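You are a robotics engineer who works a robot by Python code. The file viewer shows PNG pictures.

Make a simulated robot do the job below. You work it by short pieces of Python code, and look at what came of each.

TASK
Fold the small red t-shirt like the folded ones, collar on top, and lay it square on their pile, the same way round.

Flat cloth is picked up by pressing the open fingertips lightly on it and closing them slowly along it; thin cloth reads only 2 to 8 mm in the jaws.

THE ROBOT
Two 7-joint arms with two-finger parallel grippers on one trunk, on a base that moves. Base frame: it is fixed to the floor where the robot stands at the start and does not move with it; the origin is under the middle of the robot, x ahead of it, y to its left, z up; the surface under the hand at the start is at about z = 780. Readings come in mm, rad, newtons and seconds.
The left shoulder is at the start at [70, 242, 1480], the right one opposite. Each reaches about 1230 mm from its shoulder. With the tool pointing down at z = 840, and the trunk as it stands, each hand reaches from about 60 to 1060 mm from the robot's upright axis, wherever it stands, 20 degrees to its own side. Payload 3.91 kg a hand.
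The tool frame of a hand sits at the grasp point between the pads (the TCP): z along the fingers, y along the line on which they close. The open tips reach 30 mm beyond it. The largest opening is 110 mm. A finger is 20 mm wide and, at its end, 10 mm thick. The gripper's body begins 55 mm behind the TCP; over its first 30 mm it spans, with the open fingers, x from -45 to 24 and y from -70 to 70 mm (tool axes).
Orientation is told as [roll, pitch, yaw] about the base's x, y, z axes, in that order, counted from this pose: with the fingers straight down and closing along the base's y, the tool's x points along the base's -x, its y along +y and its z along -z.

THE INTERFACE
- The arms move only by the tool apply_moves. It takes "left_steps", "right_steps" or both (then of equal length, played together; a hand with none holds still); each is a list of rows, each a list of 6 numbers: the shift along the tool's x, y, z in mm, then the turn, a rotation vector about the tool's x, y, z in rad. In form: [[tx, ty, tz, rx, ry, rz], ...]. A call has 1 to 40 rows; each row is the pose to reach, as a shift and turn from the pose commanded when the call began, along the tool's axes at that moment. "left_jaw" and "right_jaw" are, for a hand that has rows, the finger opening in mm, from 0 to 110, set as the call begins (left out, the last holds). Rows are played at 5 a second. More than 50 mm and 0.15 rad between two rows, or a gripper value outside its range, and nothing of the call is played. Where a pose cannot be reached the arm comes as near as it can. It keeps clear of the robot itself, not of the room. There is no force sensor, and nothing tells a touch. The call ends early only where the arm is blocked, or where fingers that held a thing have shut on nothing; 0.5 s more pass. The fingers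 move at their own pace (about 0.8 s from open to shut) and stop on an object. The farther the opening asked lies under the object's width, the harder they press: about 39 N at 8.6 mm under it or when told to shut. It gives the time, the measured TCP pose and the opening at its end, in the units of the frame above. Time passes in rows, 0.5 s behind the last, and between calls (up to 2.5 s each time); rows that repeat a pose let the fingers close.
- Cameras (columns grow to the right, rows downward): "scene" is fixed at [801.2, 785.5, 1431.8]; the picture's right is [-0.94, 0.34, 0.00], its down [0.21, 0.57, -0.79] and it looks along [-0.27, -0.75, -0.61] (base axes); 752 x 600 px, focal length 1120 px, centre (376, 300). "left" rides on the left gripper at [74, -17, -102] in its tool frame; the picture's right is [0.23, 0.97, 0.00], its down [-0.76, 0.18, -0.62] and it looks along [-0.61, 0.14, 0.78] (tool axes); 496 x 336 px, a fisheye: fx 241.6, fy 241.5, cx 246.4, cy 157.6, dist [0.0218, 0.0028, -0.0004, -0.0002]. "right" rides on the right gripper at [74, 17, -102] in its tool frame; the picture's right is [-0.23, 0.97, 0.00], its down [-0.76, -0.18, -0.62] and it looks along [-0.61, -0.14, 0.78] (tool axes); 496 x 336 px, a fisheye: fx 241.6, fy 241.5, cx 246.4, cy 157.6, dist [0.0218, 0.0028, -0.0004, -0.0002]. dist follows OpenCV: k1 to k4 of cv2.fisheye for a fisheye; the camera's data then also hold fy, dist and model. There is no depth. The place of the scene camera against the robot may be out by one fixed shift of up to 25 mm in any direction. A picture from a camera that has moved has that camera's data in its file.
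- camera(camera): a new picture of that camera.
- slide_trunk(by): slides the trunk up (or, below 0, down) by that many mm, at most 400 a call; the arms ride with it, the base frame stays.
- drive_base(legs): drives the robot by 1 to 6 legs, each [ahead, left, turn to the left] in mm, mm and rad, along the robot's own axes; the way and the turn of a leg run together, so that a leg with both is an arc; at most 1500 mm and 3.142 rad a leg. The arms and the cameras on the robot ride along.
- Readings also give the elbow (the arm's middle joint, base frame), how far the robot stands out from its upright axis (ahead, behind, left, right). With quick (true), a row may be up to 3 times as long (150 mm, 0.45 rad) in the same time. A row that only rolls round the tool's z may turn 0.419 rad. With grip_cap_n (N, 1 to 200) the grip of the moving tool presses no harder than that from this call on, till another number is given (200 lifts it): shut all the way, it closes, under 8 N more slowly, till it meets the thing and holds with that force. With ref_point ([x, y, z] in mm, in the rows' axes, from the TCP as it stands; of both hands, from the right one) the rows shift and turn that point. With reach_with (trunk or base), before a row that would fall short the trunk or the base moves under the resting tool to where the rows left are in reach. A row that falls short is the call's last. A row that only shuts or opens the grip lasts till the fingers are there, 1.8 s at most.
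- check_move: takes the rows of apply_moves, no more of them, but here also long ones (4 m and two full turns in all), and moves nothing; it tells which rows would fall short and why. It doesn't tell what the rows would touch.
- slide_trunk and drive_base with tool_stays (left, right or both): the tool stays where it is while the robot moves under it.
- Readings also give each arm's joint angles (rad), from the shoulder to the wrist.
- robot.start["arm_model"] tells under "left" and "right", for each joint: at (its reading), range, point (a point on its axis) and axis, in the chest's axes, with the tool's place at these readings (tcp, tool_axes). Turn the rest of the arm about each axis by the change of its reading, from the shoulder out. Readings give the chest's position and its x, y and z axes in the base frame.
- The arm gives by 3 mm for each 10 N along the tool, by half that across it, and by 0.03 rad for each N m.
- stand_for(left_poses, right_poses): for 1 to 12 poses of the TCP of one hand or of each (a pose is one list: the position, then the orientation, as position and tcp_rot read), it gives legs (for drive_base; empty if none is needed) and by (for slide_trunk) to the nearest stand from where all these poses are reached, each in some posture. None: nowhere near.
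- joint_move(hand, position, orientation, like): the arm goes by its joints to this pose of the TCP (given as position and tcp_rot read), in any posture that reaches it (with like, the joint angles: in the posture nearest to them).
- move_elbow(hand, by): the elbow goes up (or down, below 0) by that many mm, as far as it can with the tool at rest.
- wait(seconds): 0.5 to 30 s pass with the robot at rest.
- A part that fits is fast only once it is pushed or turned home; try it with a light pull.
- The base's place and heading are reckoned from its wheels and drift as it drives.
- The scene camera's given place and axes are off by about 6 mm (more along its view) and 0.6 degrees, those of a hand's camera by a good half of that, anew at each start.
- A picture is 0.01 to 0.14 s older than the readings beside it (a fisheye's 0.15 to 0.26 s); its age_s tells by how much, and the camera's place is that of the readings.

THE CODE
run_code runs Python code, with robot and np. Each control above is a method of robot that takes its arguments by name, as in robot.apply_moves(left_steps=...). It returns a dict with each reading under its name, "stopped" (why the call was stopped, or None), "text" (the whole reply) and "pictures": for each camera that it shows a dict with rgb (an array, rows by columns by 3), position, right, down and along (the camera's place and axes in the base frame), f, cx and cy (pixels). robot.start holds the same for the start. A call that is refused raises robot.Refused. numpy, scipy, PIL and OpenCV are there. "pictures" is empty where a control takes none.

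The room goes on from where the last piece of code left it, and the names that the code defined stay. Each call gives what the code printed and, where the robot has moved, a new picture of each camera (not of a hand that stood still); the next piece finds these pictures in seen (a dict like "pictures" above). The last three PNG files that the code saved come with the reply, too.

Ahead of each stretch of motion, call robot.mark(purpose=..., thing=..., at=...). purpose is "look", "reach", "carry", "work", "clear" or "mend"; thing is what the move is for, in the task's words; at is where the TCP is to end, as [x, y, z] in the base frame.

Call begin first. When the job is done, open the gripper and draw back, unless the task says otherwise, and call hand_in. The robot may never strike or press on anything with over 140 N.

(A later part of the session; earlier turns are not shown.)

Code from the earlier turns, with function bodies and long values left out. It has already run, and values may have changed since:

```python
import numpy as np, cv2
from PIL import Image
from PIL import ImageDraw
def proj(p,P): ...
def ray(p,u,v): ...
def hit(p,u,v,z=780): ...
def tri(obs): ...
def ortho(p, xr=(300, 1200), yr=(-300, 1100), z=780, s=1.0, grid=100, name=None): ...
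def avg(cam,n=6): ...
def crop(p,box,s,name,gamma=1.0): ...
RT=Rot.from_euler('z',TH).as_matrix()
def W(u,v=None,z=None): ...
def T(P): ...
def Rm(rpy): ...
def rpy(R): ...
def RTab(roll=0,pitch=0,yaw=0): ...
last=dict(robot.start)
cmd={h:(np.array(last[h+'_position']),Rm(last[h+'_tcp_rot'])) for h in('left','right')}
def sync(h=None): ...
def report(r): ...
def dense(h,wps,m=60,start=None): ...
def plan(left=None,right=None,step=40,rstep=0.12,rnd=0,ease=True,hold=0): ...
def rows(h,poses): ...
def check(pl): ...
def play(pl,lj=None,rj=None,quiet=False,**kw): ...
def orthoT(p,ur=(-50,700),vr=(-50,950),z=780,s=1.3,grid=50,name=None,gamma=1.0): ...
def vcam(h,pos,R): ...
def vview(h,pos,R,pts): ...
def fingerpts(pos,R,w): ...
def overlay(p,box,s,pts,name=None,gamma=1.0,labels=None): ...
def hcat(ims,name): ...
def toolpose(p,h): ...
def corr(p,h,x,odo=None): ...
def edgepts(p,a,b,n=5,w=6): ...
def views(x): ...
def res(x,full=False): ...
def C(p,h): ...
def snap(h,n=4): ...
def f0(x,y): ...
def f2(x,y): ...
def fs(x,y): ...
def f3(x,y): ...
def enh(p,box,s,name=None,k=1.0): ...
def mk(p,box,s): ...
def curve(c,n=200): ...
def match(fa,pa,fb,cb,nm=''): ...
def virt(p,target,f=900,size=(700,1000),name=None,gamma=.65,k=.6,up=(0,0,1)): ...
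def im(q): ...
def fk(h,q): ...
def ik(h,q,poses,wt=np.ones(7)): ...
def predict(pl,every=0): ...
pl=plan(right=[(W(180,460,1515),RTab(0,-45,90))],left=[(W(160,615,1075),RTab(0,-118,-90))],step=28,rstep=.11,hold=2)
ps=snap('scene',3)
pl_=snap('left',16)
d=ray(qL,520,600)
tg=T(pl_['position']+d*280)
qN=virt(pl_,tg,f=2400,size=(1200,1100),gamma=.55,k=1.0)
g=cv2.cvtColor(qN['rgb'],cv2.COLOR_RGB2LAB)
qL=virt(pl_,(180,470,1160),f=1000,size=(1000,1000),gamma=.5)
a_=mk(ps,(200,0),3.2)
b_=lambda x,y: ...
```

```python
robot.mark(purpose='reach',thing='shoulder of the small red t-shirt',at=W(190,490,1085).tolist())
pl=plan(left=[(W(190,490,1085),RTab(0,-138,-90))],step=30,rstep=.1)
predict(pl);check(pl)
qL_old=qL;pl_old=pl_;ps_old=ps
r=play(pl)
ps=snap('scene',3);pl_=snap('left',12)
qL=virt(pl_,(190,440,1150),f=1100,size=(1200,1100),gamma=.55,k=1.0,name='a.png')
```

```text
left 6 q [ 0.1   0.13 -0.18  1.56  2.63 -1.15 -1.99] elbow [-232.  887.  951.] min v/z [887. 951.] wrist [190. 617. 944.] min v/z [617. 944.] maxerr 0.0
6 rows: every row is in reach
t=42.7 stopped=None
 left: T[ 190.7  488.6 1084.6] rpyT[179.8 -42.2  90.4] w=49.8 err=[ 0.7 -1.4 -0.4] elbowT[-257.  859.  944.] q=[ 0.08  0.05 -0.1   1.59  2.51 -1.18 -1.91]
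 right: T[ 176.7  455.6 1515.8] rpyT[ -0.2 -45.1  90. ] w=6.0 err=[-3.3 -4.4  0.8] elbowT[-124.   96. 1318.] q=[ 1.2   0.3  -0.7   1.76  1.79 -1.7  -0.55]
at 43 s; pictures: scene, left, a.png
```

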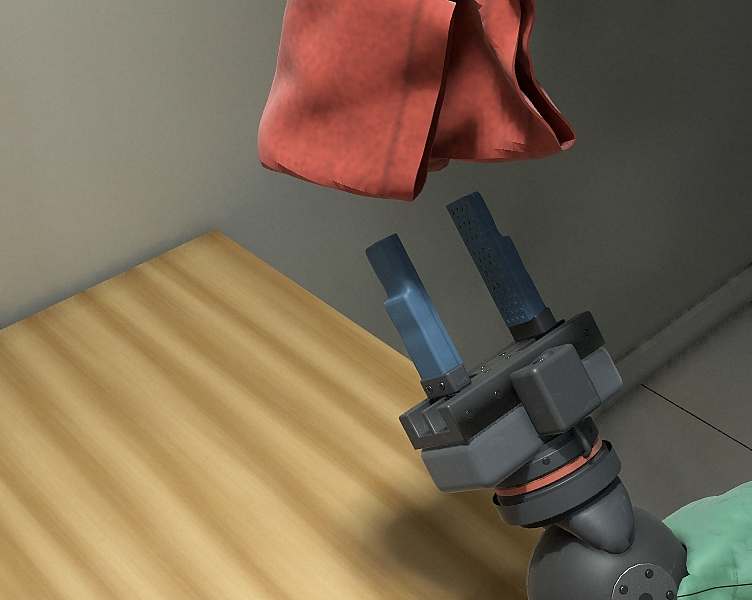

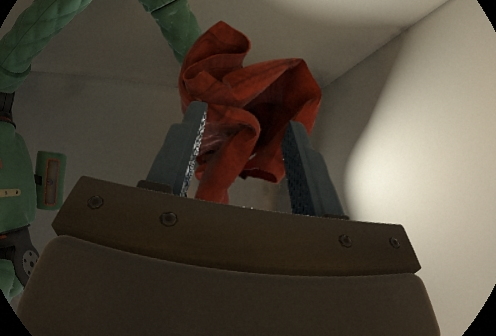

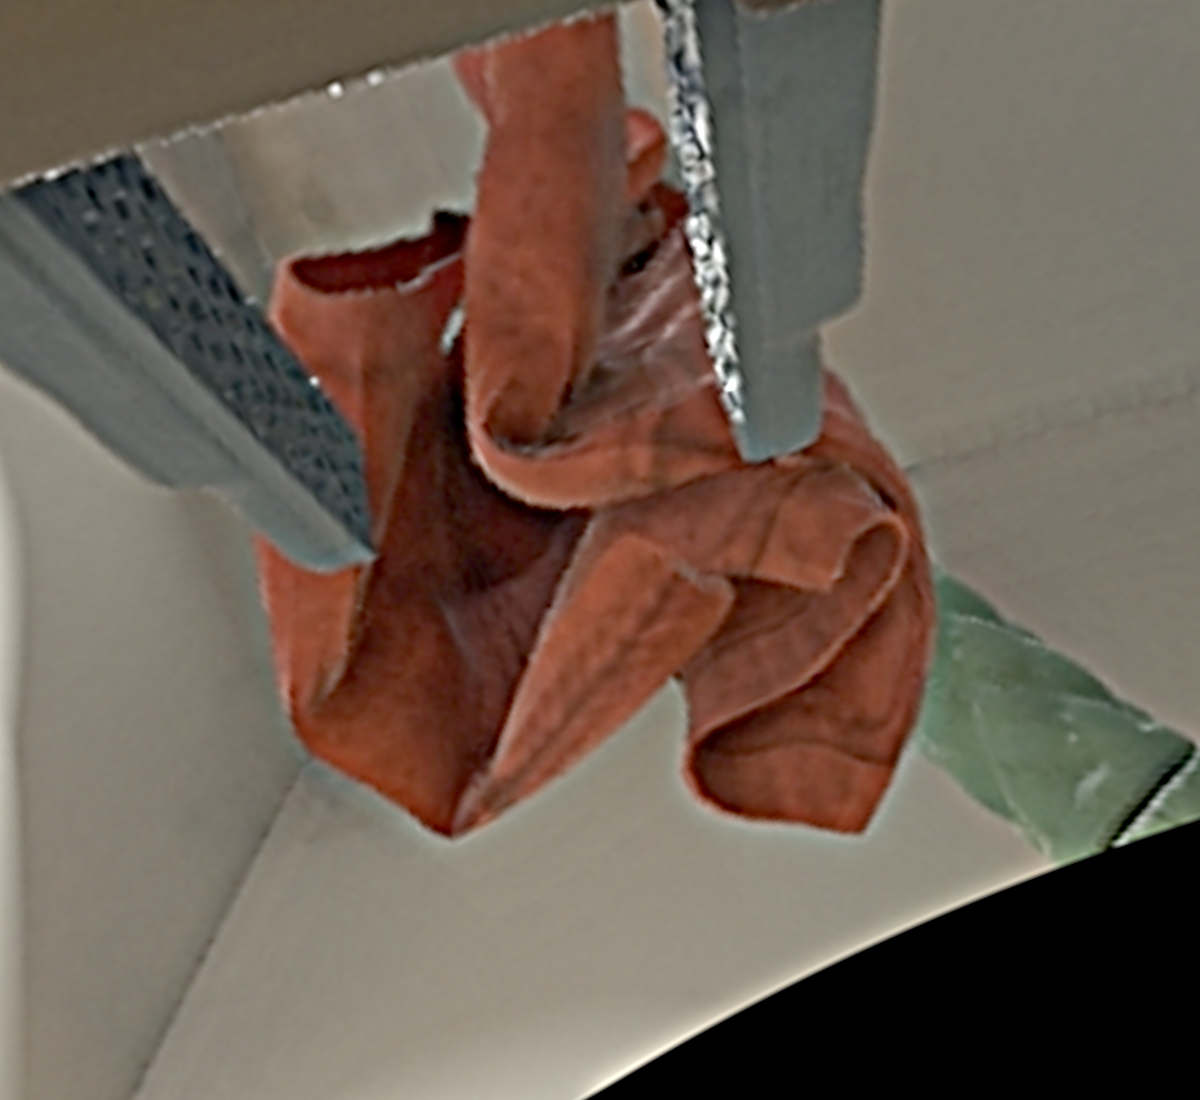

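```python
a_=lambda x,y:(qL,x,y);b_=lambda x,y:(qL_old,x,y)
for n,o in {'neck1':[a_(862,830),b_(610,780)],'bend':[a_(688,770),b_(527,742)],'apex':[a_(895,522),b_(655,660)],'k':[a_(835,587),b_(618,695)],'neck2':[a_(730,590),b_(527,662)],'sh2':[a_(452,833),b_(395,712)],'kink2':[a_(303,740),b_(298,660)],'kink1':[a_(492,450),b_(425,560)],'arm1':[a_(655,490),b_(540,595)],'cuff2':[a_(285,280),b_(297,450)]}.items():
    X,e=tri(o);print(n,T(X),np.round(e,1))
match(a_,[(470,100),(468,300),(470,430),(500,480),(560,505),(620,503),(700,478)],b_,[(430,230),(428,380),(410,500),(415,560),(440,585),(500,595),(560,605),(620,615)],'edge1')
qN=virt(pl_,T(pl_['position']+ray(qL,740,620)*200),f=2400,size=(1200,1100),gamma=.55,k=1.0)
g=cv2.cvtColor(qN['rgb'],cv2.COLOR_RGB2LAB);g[...,0]=cv2.createCLAHE(2,(4,4)).apply(g[...,0]);Image.fromarray(cv2.cvtColor(g,cv2.COLOR_LAB2RGB)).save('a.png')
```

```text
neck1 [ 160.298  398.498 1110.483] [0.8 0.8]
bend [ 183.416  410.705 1118.679] [0. 0.]
apex [ 143.562  442.127 1120.518] [0.2 0.2]
k [ 154.747  436.787 1114.459] [0.4 0.4]
neck2 [ 174.185  436.833 1126.912] [4.5 4.5]
sh2 [ 230.567  394.476 1144.435] [0.9 0.9]
kink2 [ 256.225  416.651 1153.405] [0.3 0.3]
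kink1 [ 202.734  463.071 1147.493] [0.1 0.1]
arm1 [ 175.038  450.295 1140.933] [2.5 2.5]
cuff2 [ 230.01   498.92  1159.847] [0.7 0.7]
edge1 (470, 100) [ 190.  517. 1144.] 0.0
edge1 (468, 300) [ 196.  490. 1122.] 0.0
edge1 (470, 430) [ 204.  468. 1144.] 0.4
edge1 (500, 480) [ 203.  458. 1147.] 0.0
edge1 (560, 505) [ 194.  451. 1145.] 0.0
edge1 (620, 503) [ 184.  450. 1143.] 0.1
edge1 (700, 478) [ 170.  452. 1136.] 0.0
at 43 s; pictures: a.png
```

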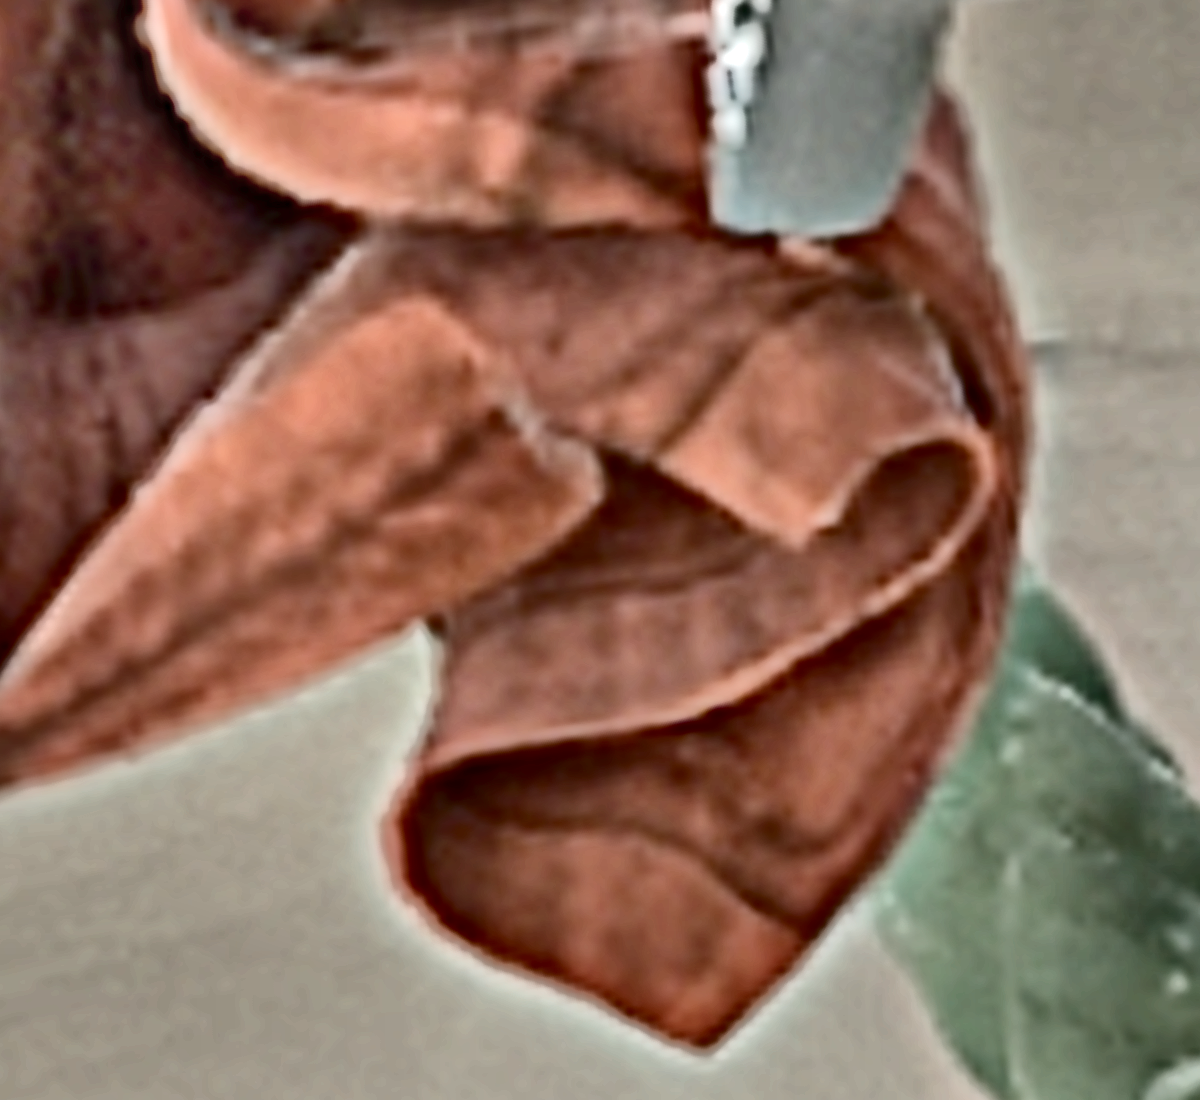

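```python
for n,xy,z in[('+u edge',(466,380),1150),('+u edge',(466,280),1155),('+u edge',(480,170),1160),('-u edge',(575,400),1150),('-u edge',(600,300),1155),('-u edge',(620,180),1160),('sl2',(400,480),1152),('sl2',(430,340),1155)]:
    print(n,np.round(T(hit(qL,*xy,z))))
RL=RTab(0,-155,-80);tip=W(192,467,1171);gL=tip-30*RL[:,2];print(T(gL))
def fbox(pos,R,w,L=25):
    out=[]
    for s in(1,-1):
        for z in(30,30-L):
            for x,y in[(10,0),(-10,0),(-10,10),(10,10)]:out.append(pos+R@np.array([x,s*(w/2+y),z]))
    return np.array(out)
def drawf(q,pos,R,w,box=None,s=1,gamma=1.):
    box=box or (0,0,q['rgb'].shape[1],q['rgb'].shape[0])
    I=crop(q,box,s,None,gamma);D=ImageDraw.Draw(I);uv=(proj(q,fbox(pos,R,w))+.5-box[:2])*s
    for k in range(4):
        D.polygon([tuple(x) for x in uv[4*k:4*k+4]],outline=(0,255,0) if k%2==0 else (0,200,255))
    return I
hcat([drawf(qL,gL,RL,34,(200,100,950,900)),drawf(qL_old,gL,RL,34,(230,200,700,800),1.3)],'a.png')
pl=plan(left=[(gL-35*RL[:,2],RL),(gL,RL)],step=20,rstep=.1,rnd=.4);predict(pl)
```

```text
+u edge [ 204.  475. 1150.]
+u edge [ 200.  491. 1155.]
+u edge [ 193.  507. 1160.]
-u edge [ 187.  467. 1150.]
-u edge [ 179.  482. 1155.]
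-u edge [ 170.  500. 1160.]
sl2 [ 221.  461. 1152.]
sl2 [ 209.  483. 1155.]
[ 189.798  479.486 1143.811]
left 7 q [ 0.1  -0.13 -0.01  1.59  2.63 -1.23 -2.06] elbow [-282.  761.  951.] min v/z [761. 945.] wrist [176. 559. 972.] min v/z [559. 940.] maxerr 0.1
at 43 s; pictures: a.png
```

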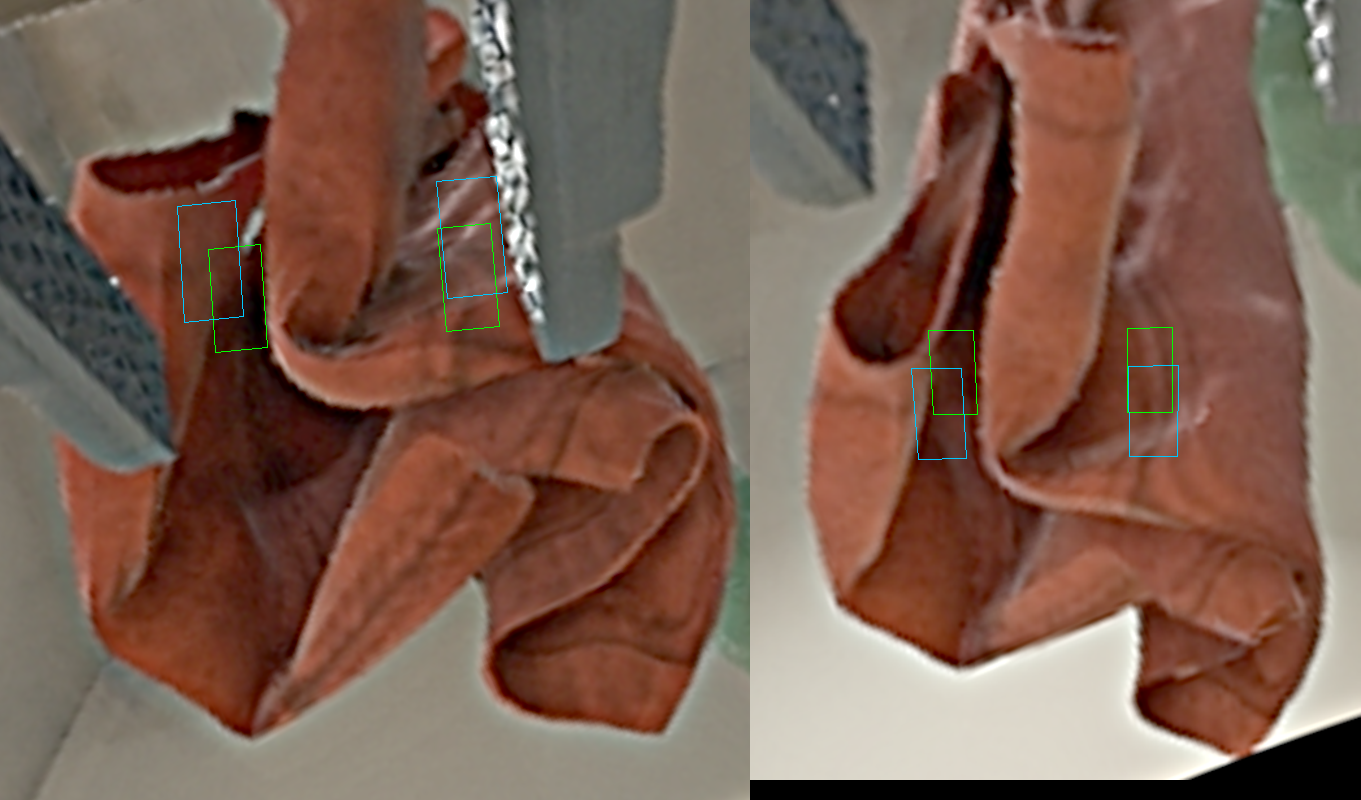

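```python
RL=RTab(0,-155,-95);tip=W(193,470,1172);gL=tip-30*RL[:,2]
robot.mark(purpose='reach',thing='shoulder of the small red t-shirt',at=gL.tolist())
pl=plan(left=[(gL-35*RL[:,2],RL),(gL,RL)],step=20,rstep=.1,rnd=.4);check(pl)
r=play(pl,lj=34)
ps=snap('scene',2);pl_=snap('left',5)
q=virt(pl_,(190,460,1150),f=800,size=(900,800),gamma=.55,k=1.0,up=RT@np.array([0,1.,0]))
hcat([im(q),crop(ps,(330,0,630,266),3,None,.8)],'a.png')
```

```text
6 rows: every row is in reach
t=45.1 stopped=None
 left: T[ 194.5  481.5 1144.2] rpyT[179.9 -25.2  84.9] w=33.8 err=[ 0.4 -1.1 -0.6] elbowT[-267.  758.  954.] q=[ 0.13 -0.13  0.02  1.57  2.57 -1.34 -1.79]
 right: T[ 176.2  454.8 1515.9] rpyT[ -0.3 -45.2  90. ] w=6.0 err=[-3.8 -5.2  0.9] elbowT[-124.   96. 1318.] q=[ 1.2   0.3  -0.7   1.77  1.79 -1.7  -0.55]
at 45 s; pictures: scene, left, a.png
```

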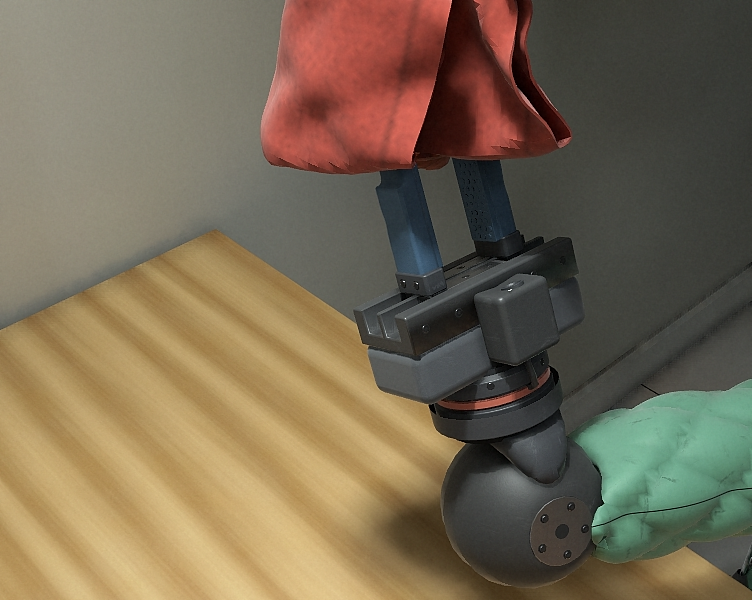

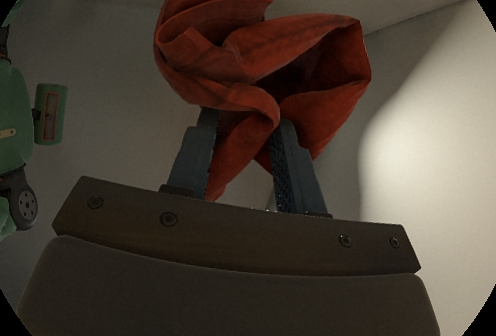

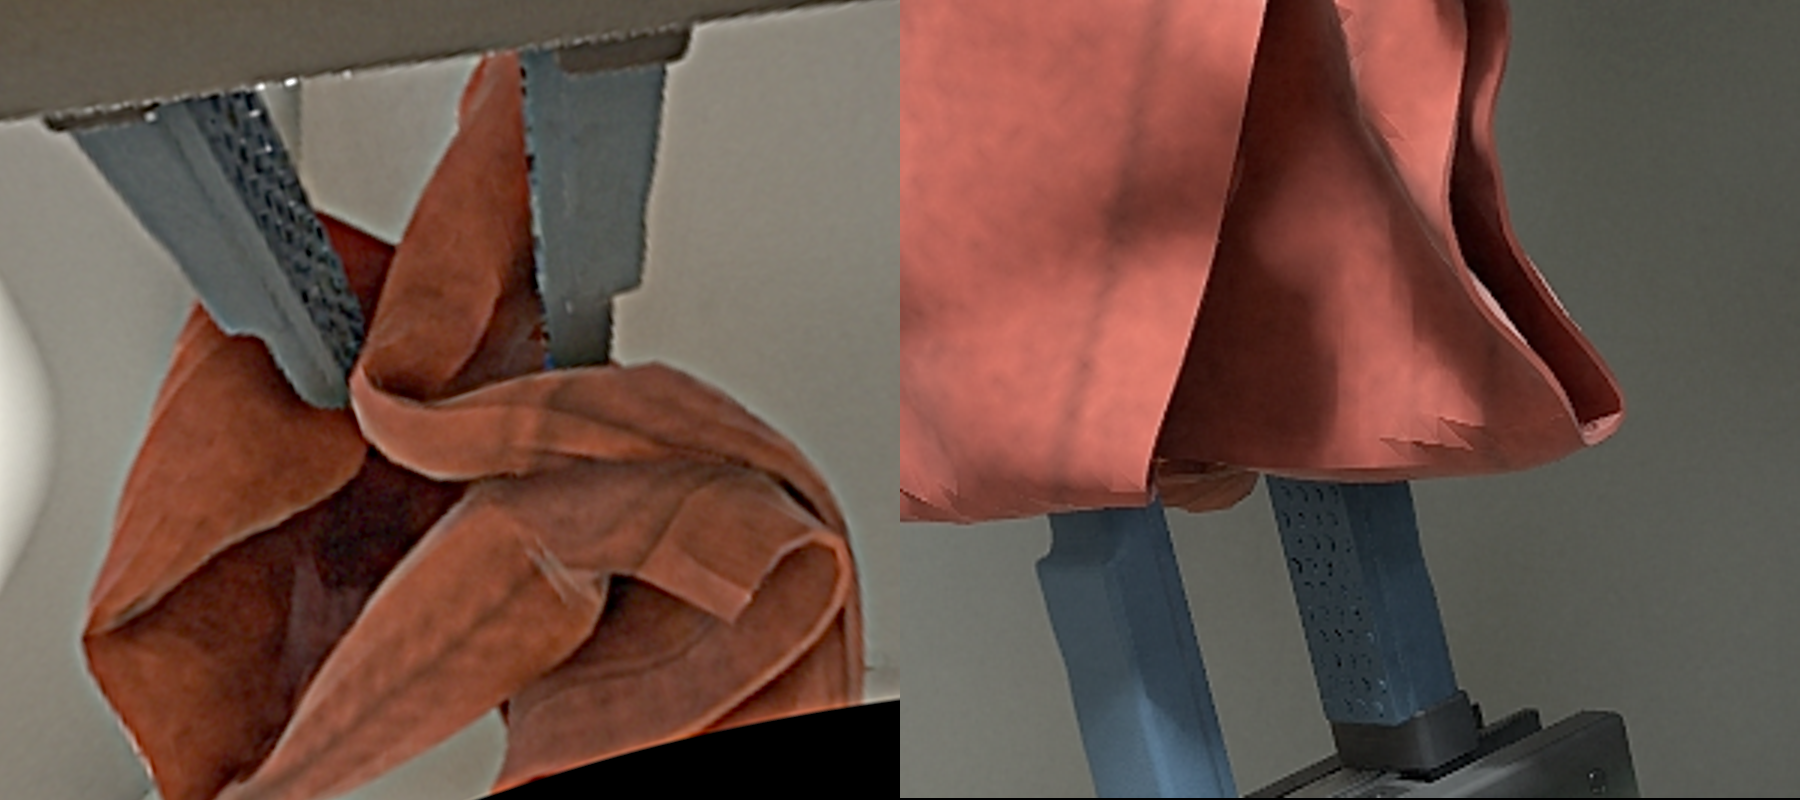

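```python
r=play(plan(left=[(gL+4*RL[:,2],RL)],ease=False,hold=2),lj=0)
ps=snap('scene',2);pl_=snap('left',5)
q=virt(pl_,(190,460,1150),f=800,size=(900,800),gamma=.55,k=1.0,up=RT@np.array([0,1.,0]))
hcat([im(q),crop(ps,(330,0,630,266),3,None,.8)],'a.png')
```

```text
t=46.6 stopped=None
 left: T[ 194.   479.9 1148. ] rpyT[-180.   -25.2   84.9] w=3.2 err=[ 0.1 -1.  -0.4] elbowT[-268.  757.  954.] q=[ 0.13 -0.14  0.02  1.57  2.57 -1.34 -1.79]
 right: T[ 176.3  454.9 1516. ] rpyT[ -0.3 -45.2  90. ] w=6.0 err=[-3.7 -5.1  1. ] elbowT[-124.   96. 1318.] q=[ 1.2   0.3  -0.7   1.77  1.79 -1.7  -0.55]
at 47 s; pictures: scene, left, a.png
```

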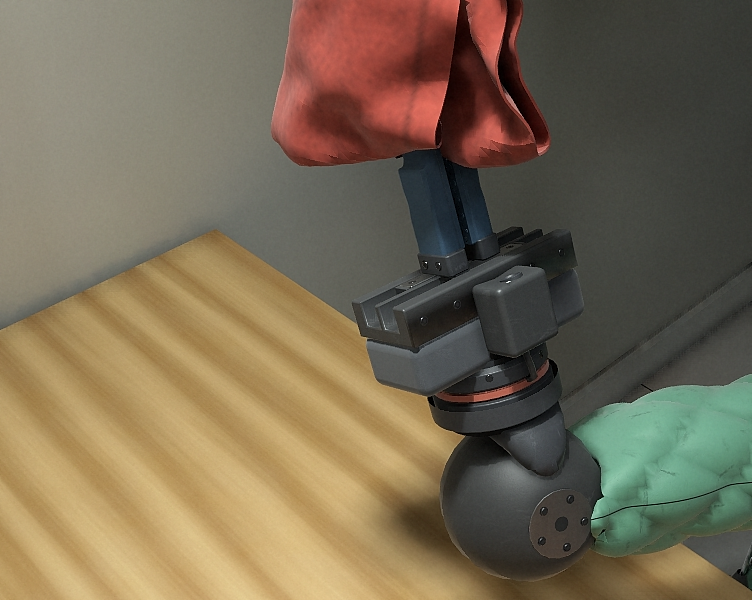

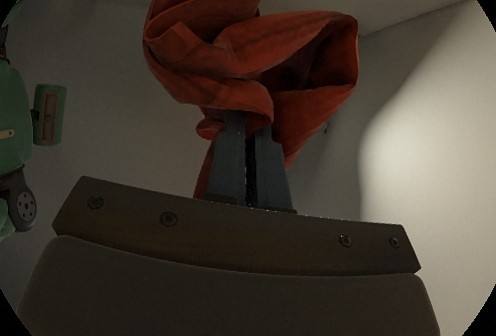

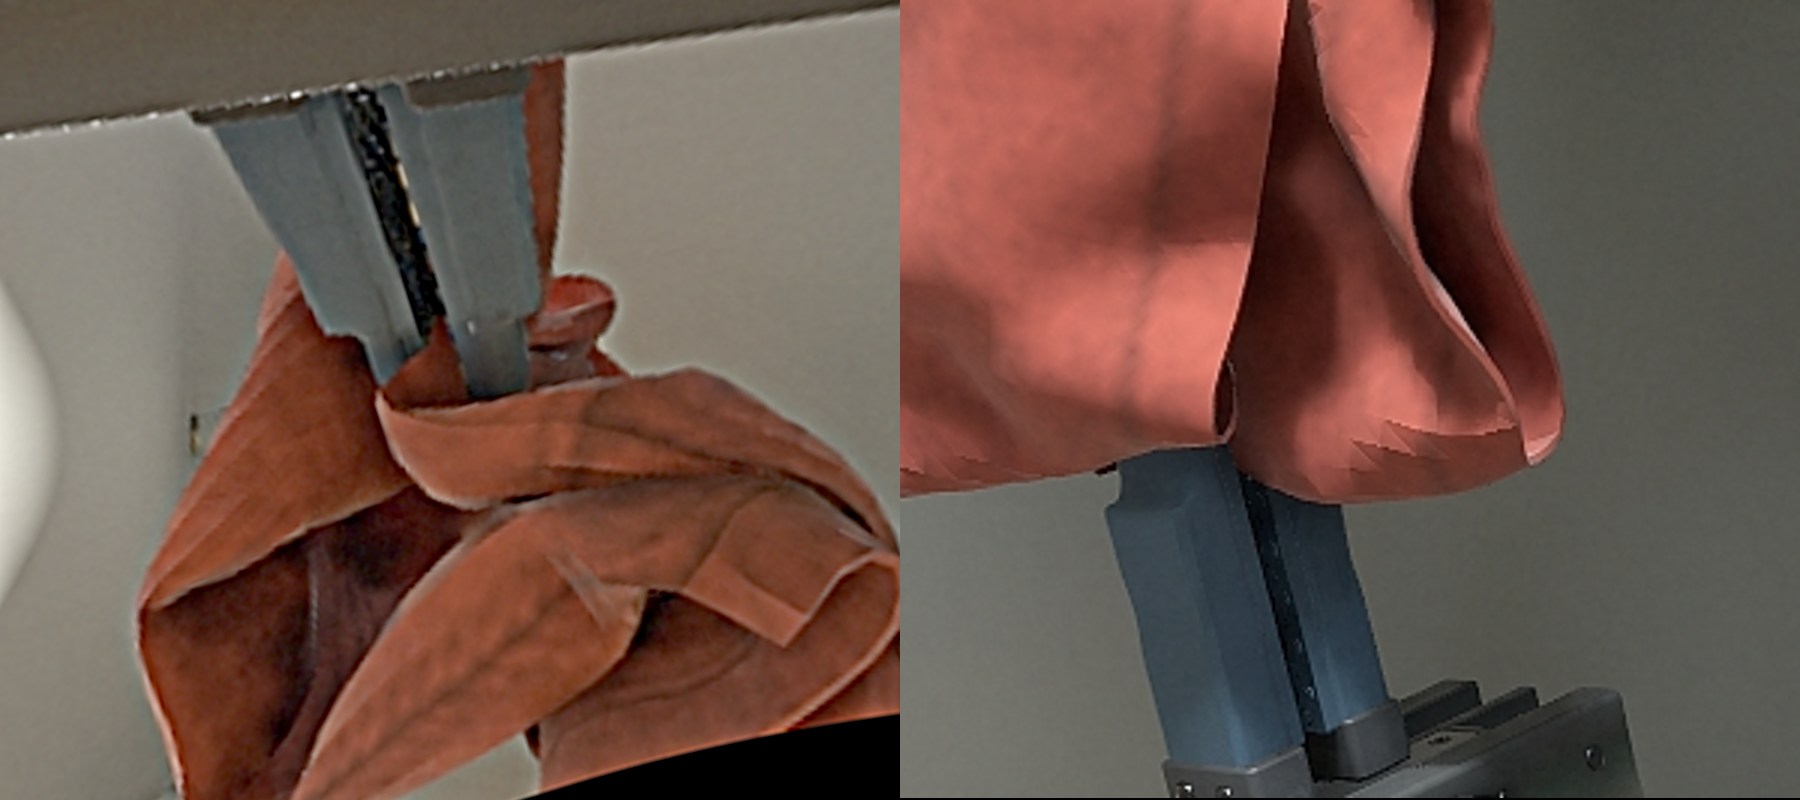

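```python
robot.mark(purpose='work',thing='the small red t-shirt: turn it upright by its shoulder',at=W(215,610,1340).tolist())
pl=plan(left=[(W(205,590,1195),RTab(0,-100,-95)),(W(215,610,1340),RTab(0,-45,-95))],
        right=[(W(170,420,1400),RTab(0,-55,55)),(W(160,400,1180),RTab(0,-55,30))],step=30,rstep=.12,rnd=.6)
predict(pl);check(pl)
print([round(float(np.linalg.norm((a[0]+20*a[1][:,2])-(b[0]+20*b[1][:,2])))) for a,b in zip(pl['left'],pl['right'])])
r=play(pl)
```

```text
left 17 q [ 0.71  0.93 -0.5   2.12  1.59 -1.33 -0.37] elbow [  51. 1155. 1249.] min v/z [768. 948.] wrist [ 227.  744. 1474.] min v/z [578. 984.] maxerr 0.1
right 17 q [ 0.57  0.51 -0.76  2.08  0.75 -1.09  0.1 ] elbow [-362.   80. 1084.] min v/z [  51. 1084.] wrist [  25.  322. 1289.] min v/z [ 294. 1289.] maxerr 0.0
17 rows: every row is in reach
[325, 307, 291, 276, 263, 252, 241, 226, 209, 191, 174, 164, 166, 180, 202, 232, 248]
time: 49.2
left_position: [589.8, 434.5, 1203.4]
left_tcp_rot: [3.14, -1.386, 1.89]
left_gripper_width: 3.2
left_joint angles: [0.11, 0.497, -0.12, 1.974, 2.054, -0.922, -1.216]
left_elbow: [68.0, 737.0, 1009.0]
right_position: [618.8, 269.5, 1394.8]
right_tcp_rot: [-0.003, -0.953, 1.384]
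right_gripper_width: 4.8
right_joint angles: [0.911, 0.473, -0.67, 2.035, 1.375, -1.33, -0.19]
right_elbow: [386.0, -228.0, 1201.0]
left joints allow a turn about the tool's z of: [1.92, -4.712]
right joints allow a turn about the tool's z of: [3.491, -2.793]
trunk travel left (down, up): [-925.0, 15.0]
robot x, y, heading: [-93.1, 241.7, -0.002]
stands out: [760.0, 270.0, 590.0, 560.0]
chest position: [-79.5, 242.6, 1479.0]
chest axes: [[1.0, 0.0005, -0.0077], [-0.0005, 1.0, -0.0014], [0.0077, 0.0014, 1.0]]
stopped in row 10 (right hand): the arm was blocked; the commanded pose is now the measured one
t=49.2 stopped=stopped in row 10 (right hand): the arm was blocked; the commanded pose is now the measured one
 left: T[ 204.8  582.8 1203.4] rpyT[179.9 -79.4  85.3] w=3.2 err=[ -10.2  -27.2 -136.6] elbowT[-157. 1065. 1009.] q=[ 0.11  0.5  -0.12  1.97  2.05 -0.92 -1.22]
 right: T[ 167.   419.6 1394.8] rpyT[ -0.2 -54.6  56.3] w=4.8 err=[  7.   19.6 214.8] elbowT[-242.   53. 1201.] q=[ 0.91  0.47 -0.67  2.04  1.38 -1.33 -0.19]
Traceback (most recent call last):
  File "code35", line 7, in <module>
    r=play(pl)
  File "code4", line 75, in play
    print(r['text']);report(r);sync();raise RuntimeError('stopped')
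                                      ^^^^^^^^^^^^^^^^^^^^^^^^^^^^^
RuntimeError: stopped
at 49 s; pictures: scene, right, left
```

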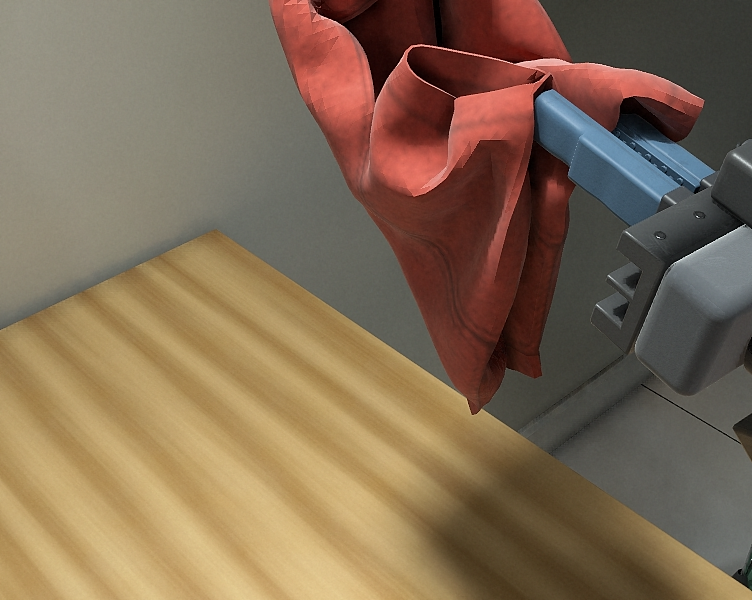

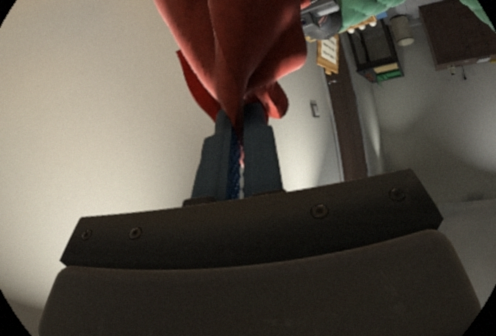

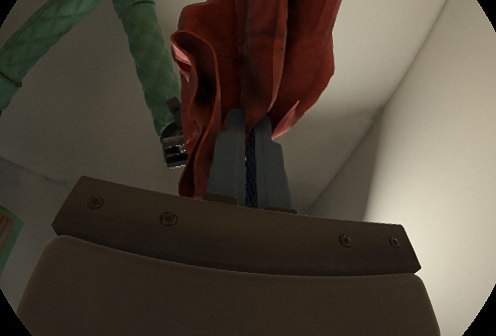

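```python
robot.mark(purpose='mend',thing='right elbow: bring it in, away from the wall',at=list(last['right_position']))
r=robot.move_elbow(hand='right',by=-135)
report(r);sync();print(r['text'][-200:])
def safe(pl,vmin=170,zmin=870):
    predict(pl)
    for h in pl:
        o=ik(h,last[h+'_joint angles'],pl[h]);E=np.array([x[1] for x in o]);Wr=np.array([x[2] for x in o])
        assert E[:,1].min()>min(vmin,T(last[h+'_elbow'])[1]-5),'elbow near wall'
        assert Wr[:,1].min()>75 and Wr[:,0].max()<580,'wrist near wall'
        assert Wr[:,2].min()>zmin-20 and E[:,2].min()>zmin,'low'
    r=check(pl);assert 'every row is in reach' in r['text']
```

```text
t=51.4 stopped=None
 left: T[ 204.8  582.  1201.9] rpyT[-179.7  -79.4   84.8] w=3.2 err=[ 0.  -0.8 -1.5] elbowT[-158. 1064. 1009.] q=[ 0.11  0.5  -0.12  1.97  2.05 -0.92 -1.22]
 right: T[ 167.4  418.9 1395.3] rpyT[ -0.2 -54.6  56. ] w=4.8 err=[ 0.4 -0.7  0.5] elbowT[-185.  295. 1079.] q=[ 0.67 -0.02 -0.22  2.04  1.04 -1.88 -0.39]
 x, y, heading: [-93.0, 241.5, -0.002]
stands out: [760.0, 270.0, 590.0, 310.0]
chest position: [-79.2, 243.8, 1478.8]
chest axes: [[1.0, 0.0, -0.0079], [-0.0001, 1.0, -0.0023], [0.0079, 0.0023, 1.0]]
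at 51 s; pictures: scene
```

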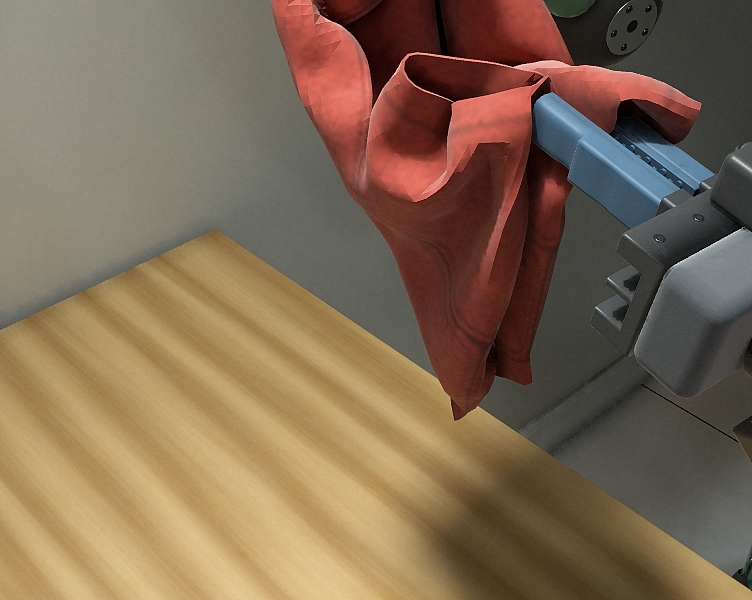

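```python
ps=snap('scene',3);pl_=snap('left',8)
enh(ps,(350,10,720,280),4,'a.png')
a=pl_['rgb'][0:210,140:350].astype(np.float32);a=cv2.resize(a,None,fx=5,fy=5,interpolation=cv2.INTER_CUBIC);a=255*np.clip(a/150,0,1)**.7
Image.fromarray(a.astype(np.uint8)).save('b.png')
```

```text
at 52 s; pictures: a.png, b.png
```

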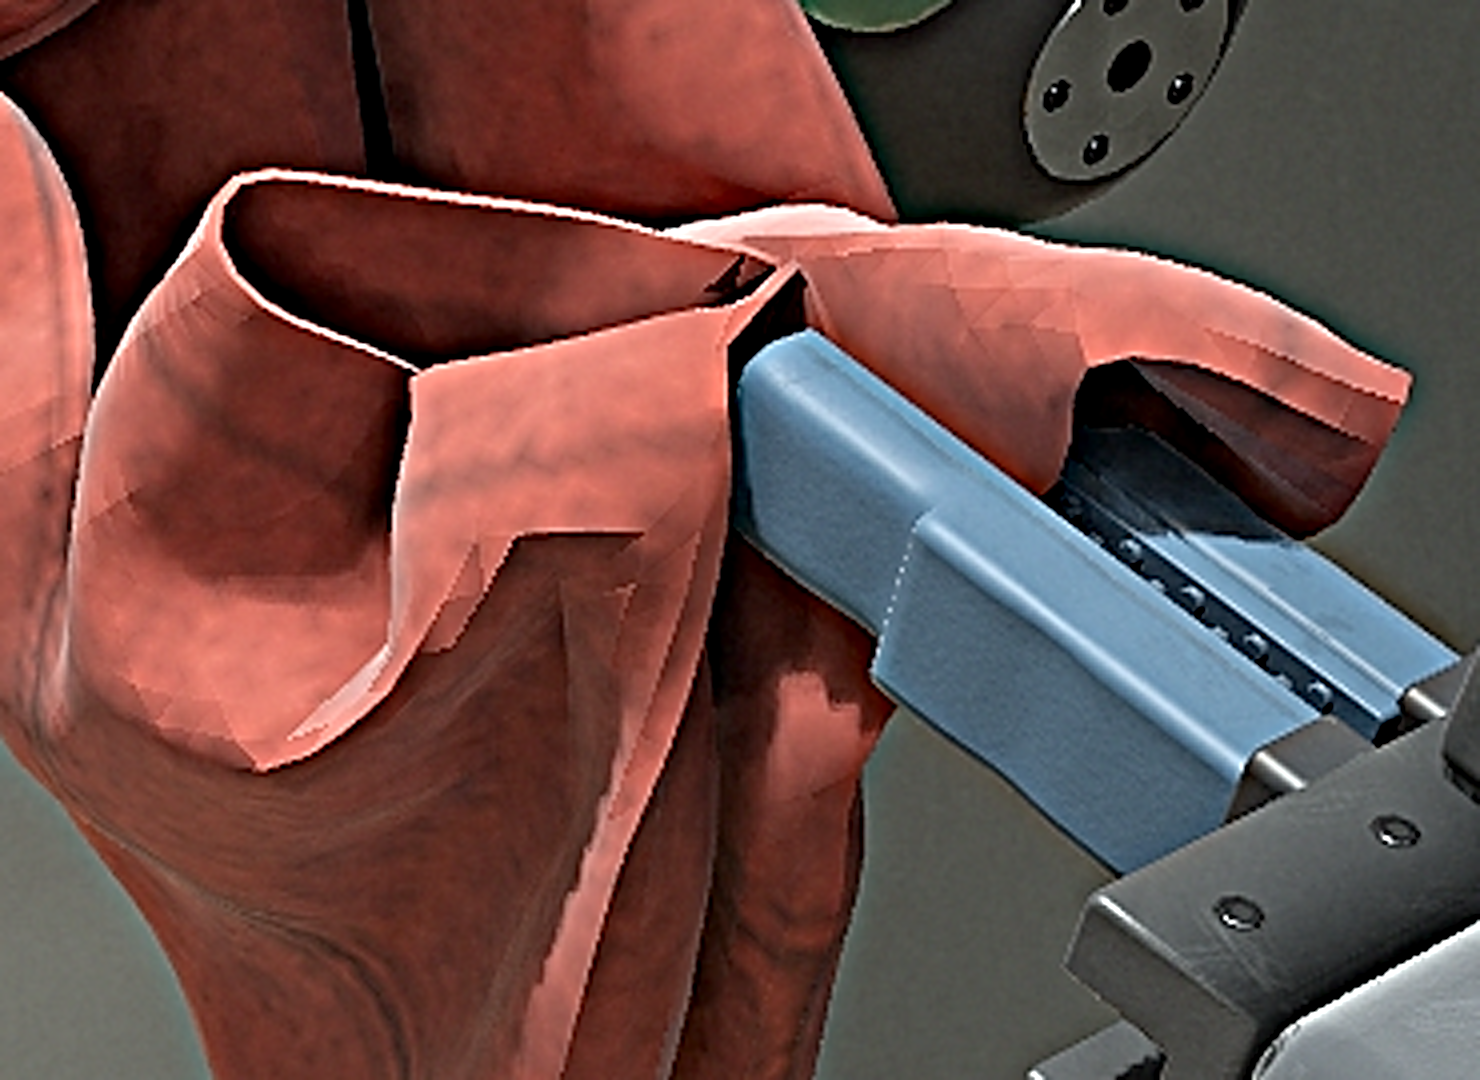

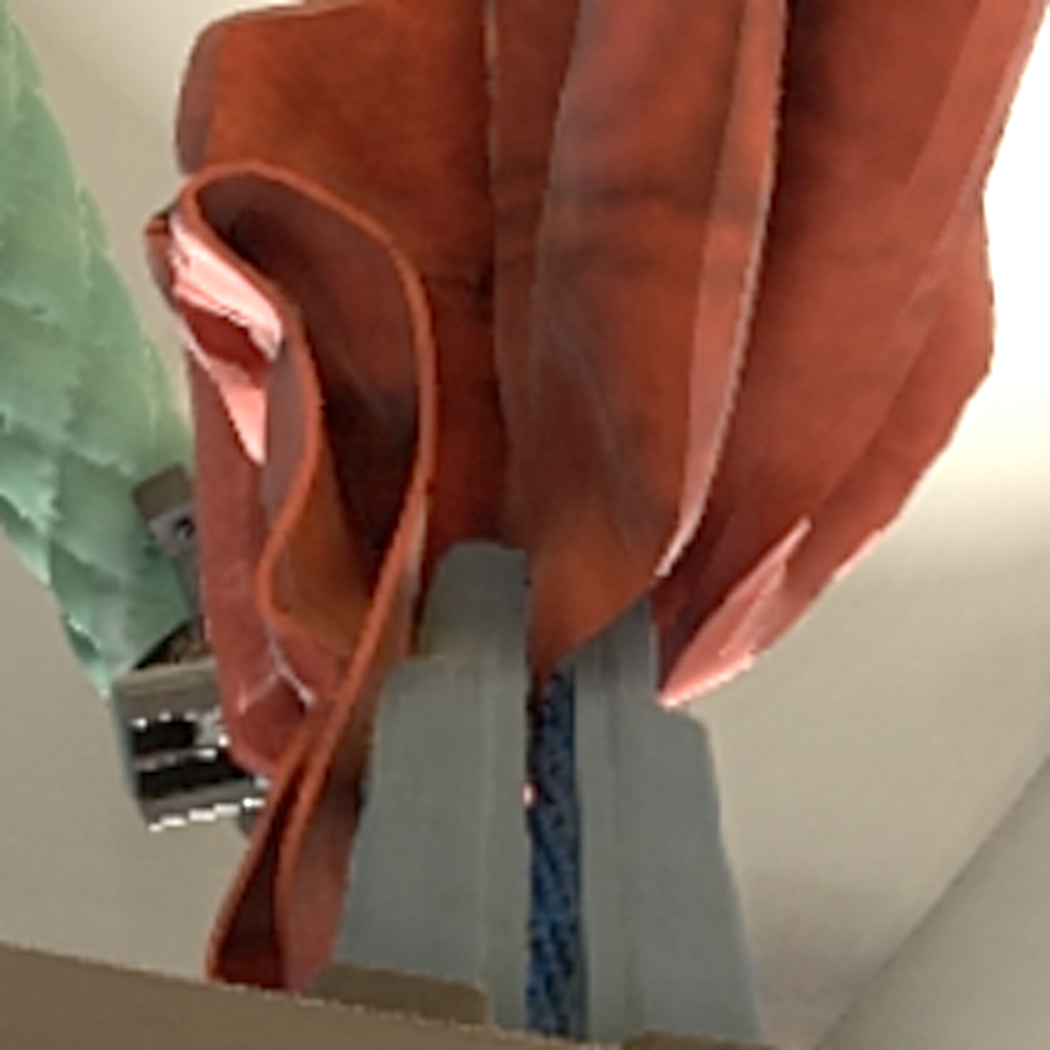

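```python
robot.mark(purpose='work',thing='the small red t-shirt: turn it upright by its shoulder',at=W(215,620,1360).tolist())
pl=plan(left=[(W(215,620,1360),RTab(0,-45,-95))],
        right=[(W(165,430,1200),RTab(0,-55,15))],step=30,rstep=.12)
print([round(float(np.linalg.norm((a[0]+20*a[1][:,2])-(b[0]+20*b[1][:,2])))) for a,b in zip(pl['left'],pl['right'])])
safe(pl,vmin=220)
r=play(pl)
```

```text
[209, 185, 166, 154, 151, 158, 173, 194, 221, 235]
left 10 q [ 0.74  0.95 -0.49  2.12  1.62 -1.35 -0.36] elbow [  56. 1161. 1258.] min v/z [1075. 1021.] wrist [ 227.  754. 1494.] min v/z [ 754. 1186.] maxerr 0.1
right 10 q [ 0.27 -0.04 -0.37  2.13  0.28 -1.45 -0.16] elbow [-351.  381.  968.] min v/z [296. 968.] wrist [  15.  390. 1309.] min v/z [ 295. 1309.] maxerr 0.0
10 rows: every row is in reach
t=55.1 stopped=None
 left: T[ 213.1  617.5 1359.6] rpyT[  0.3 -45.2 -95.2] w=3.2 err=[-1.9 -2.5 -0.4] elbowT[  58. 1161. 1255.] q=[ 0.74  0.94 -0.49  2.15  1.6  -1.35 -0.33]
 right: T[ 164.7  430.2 1199.8] rpyT[  0.1 -54.9  15.2] w=4.5 err=[-0.3  0.2 -0.2] elbowT[-357.  325.  974.] q=[ 0.3   0.07 -0.44  2.16  0.32 -1.43 -0.04]
at 55 s; pictures: scene, right, left
```

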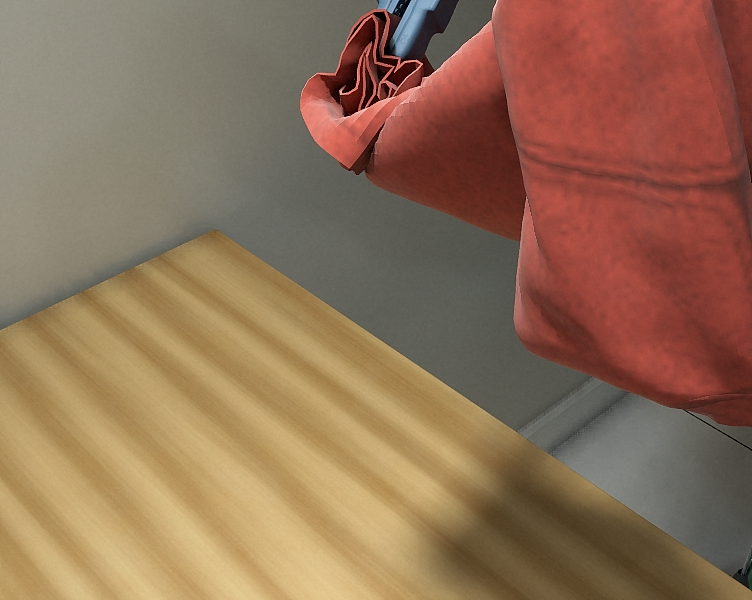

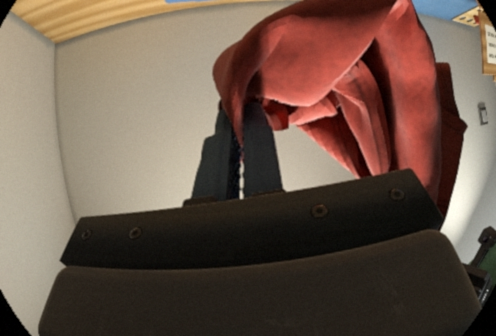

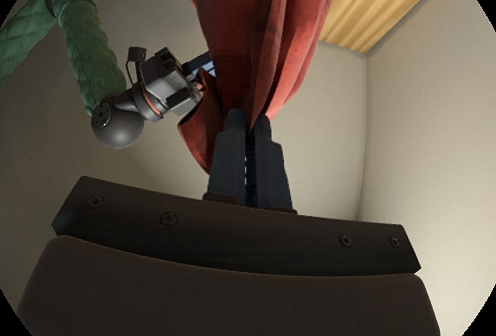

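```python
robot.mark(purpose='clear',thing='hem of the small red t-shirt',at=W(50,400,1210).tolist())
Rl=cmd['left'][1]
pl=plan(left=[(W(218,615,1362),Rl),(W(235,520,1330),RTab(0,-30,-95))],
        right=[(W(100,412,1235),RTab(0,-55,15)),(W(50,400,1210),RTab(0,-55,22))],step=24,rstep=.12,rnd=.5,hold=2)
for h in pl: pl[h]=[cmd[h]]*2+pl[h]
safe(pl,vmin=220)
r=play(pl,rj=60)
```

```text
left 13 q [ 0.96  0.73 -0.74  1.98  1.41 -1.57 -0.24] elbow [ 125. 1041. 1261.] min v/z [1041. 1252.] wrist [ 243.  615. 1495.] min v/z [ 615. 1494.] maxerr 0.1
right 13 q [ 0.19  0.19 -0.35  2.36  0.52 -1.48 -0.11] elbow [-440.  282.  962.] min v/z [282. 962.] wrist [ -94.  342. 1319.] min v/z [ 342. 1309.] maxerr 0.1
13 rows: every row is in reach
t=59.1 stopped=None
 left: T[ 233.6  518.1 1330.6] rpyT[  0.6 -30.1 -95.3] w=3.2 err=[-1.4 -1.9  0.6] elbowT[ 125. 1043. 1262.] q=[ 0.96  0.74 -0.74  2.01  1.4  -1.58 -0.22]
 right: T[  49.8  401.2 1210.1] rpyT[  0.2 -54.9  22. ] w=59.5 err=[-0.2  1.2  0.1] elbowT[-445.  282.  962.] q=[ 0.18  0.2  -0.35  2.38  0.52 -1.49 -0.11]
at 59 s; pictures: scene, right, left
```

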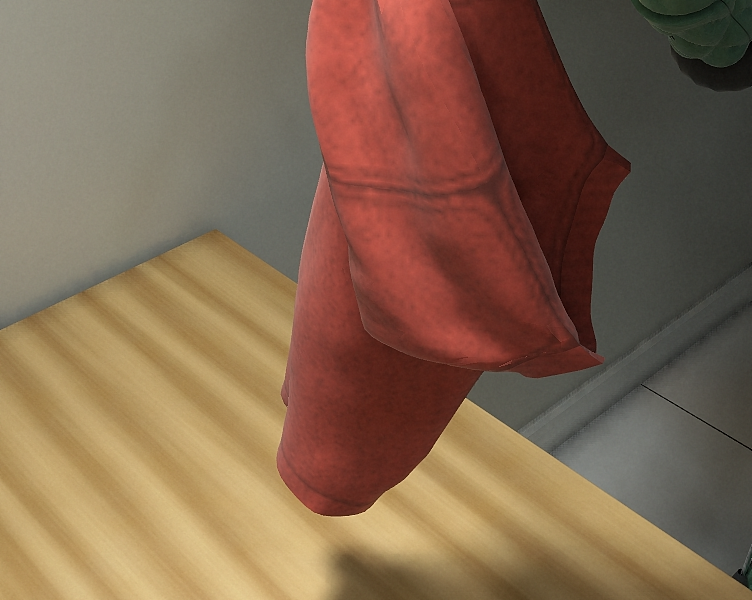

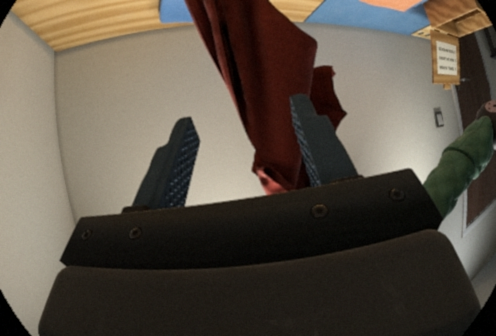

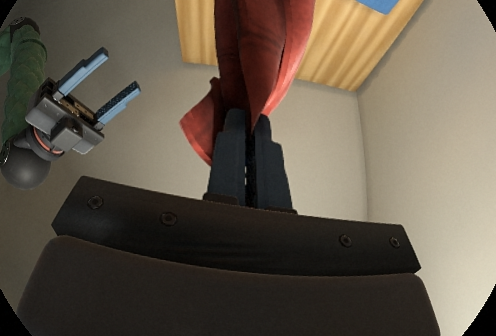

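```python
ps=snap('scene',2);pl_=snap('left',4);pr=snap('right',4)
qR=virt(pr,(235,505,1160),f=950,size=(700,1100),gamma=.7)
hcat([im(qR),enh(ps,(130,0,580,600),1.83)],'a.png')
crop(pl_,(120,0,380,210),4,'b.png',.65)
```

```text
at 61 s; pictures: a.png, b.png
```

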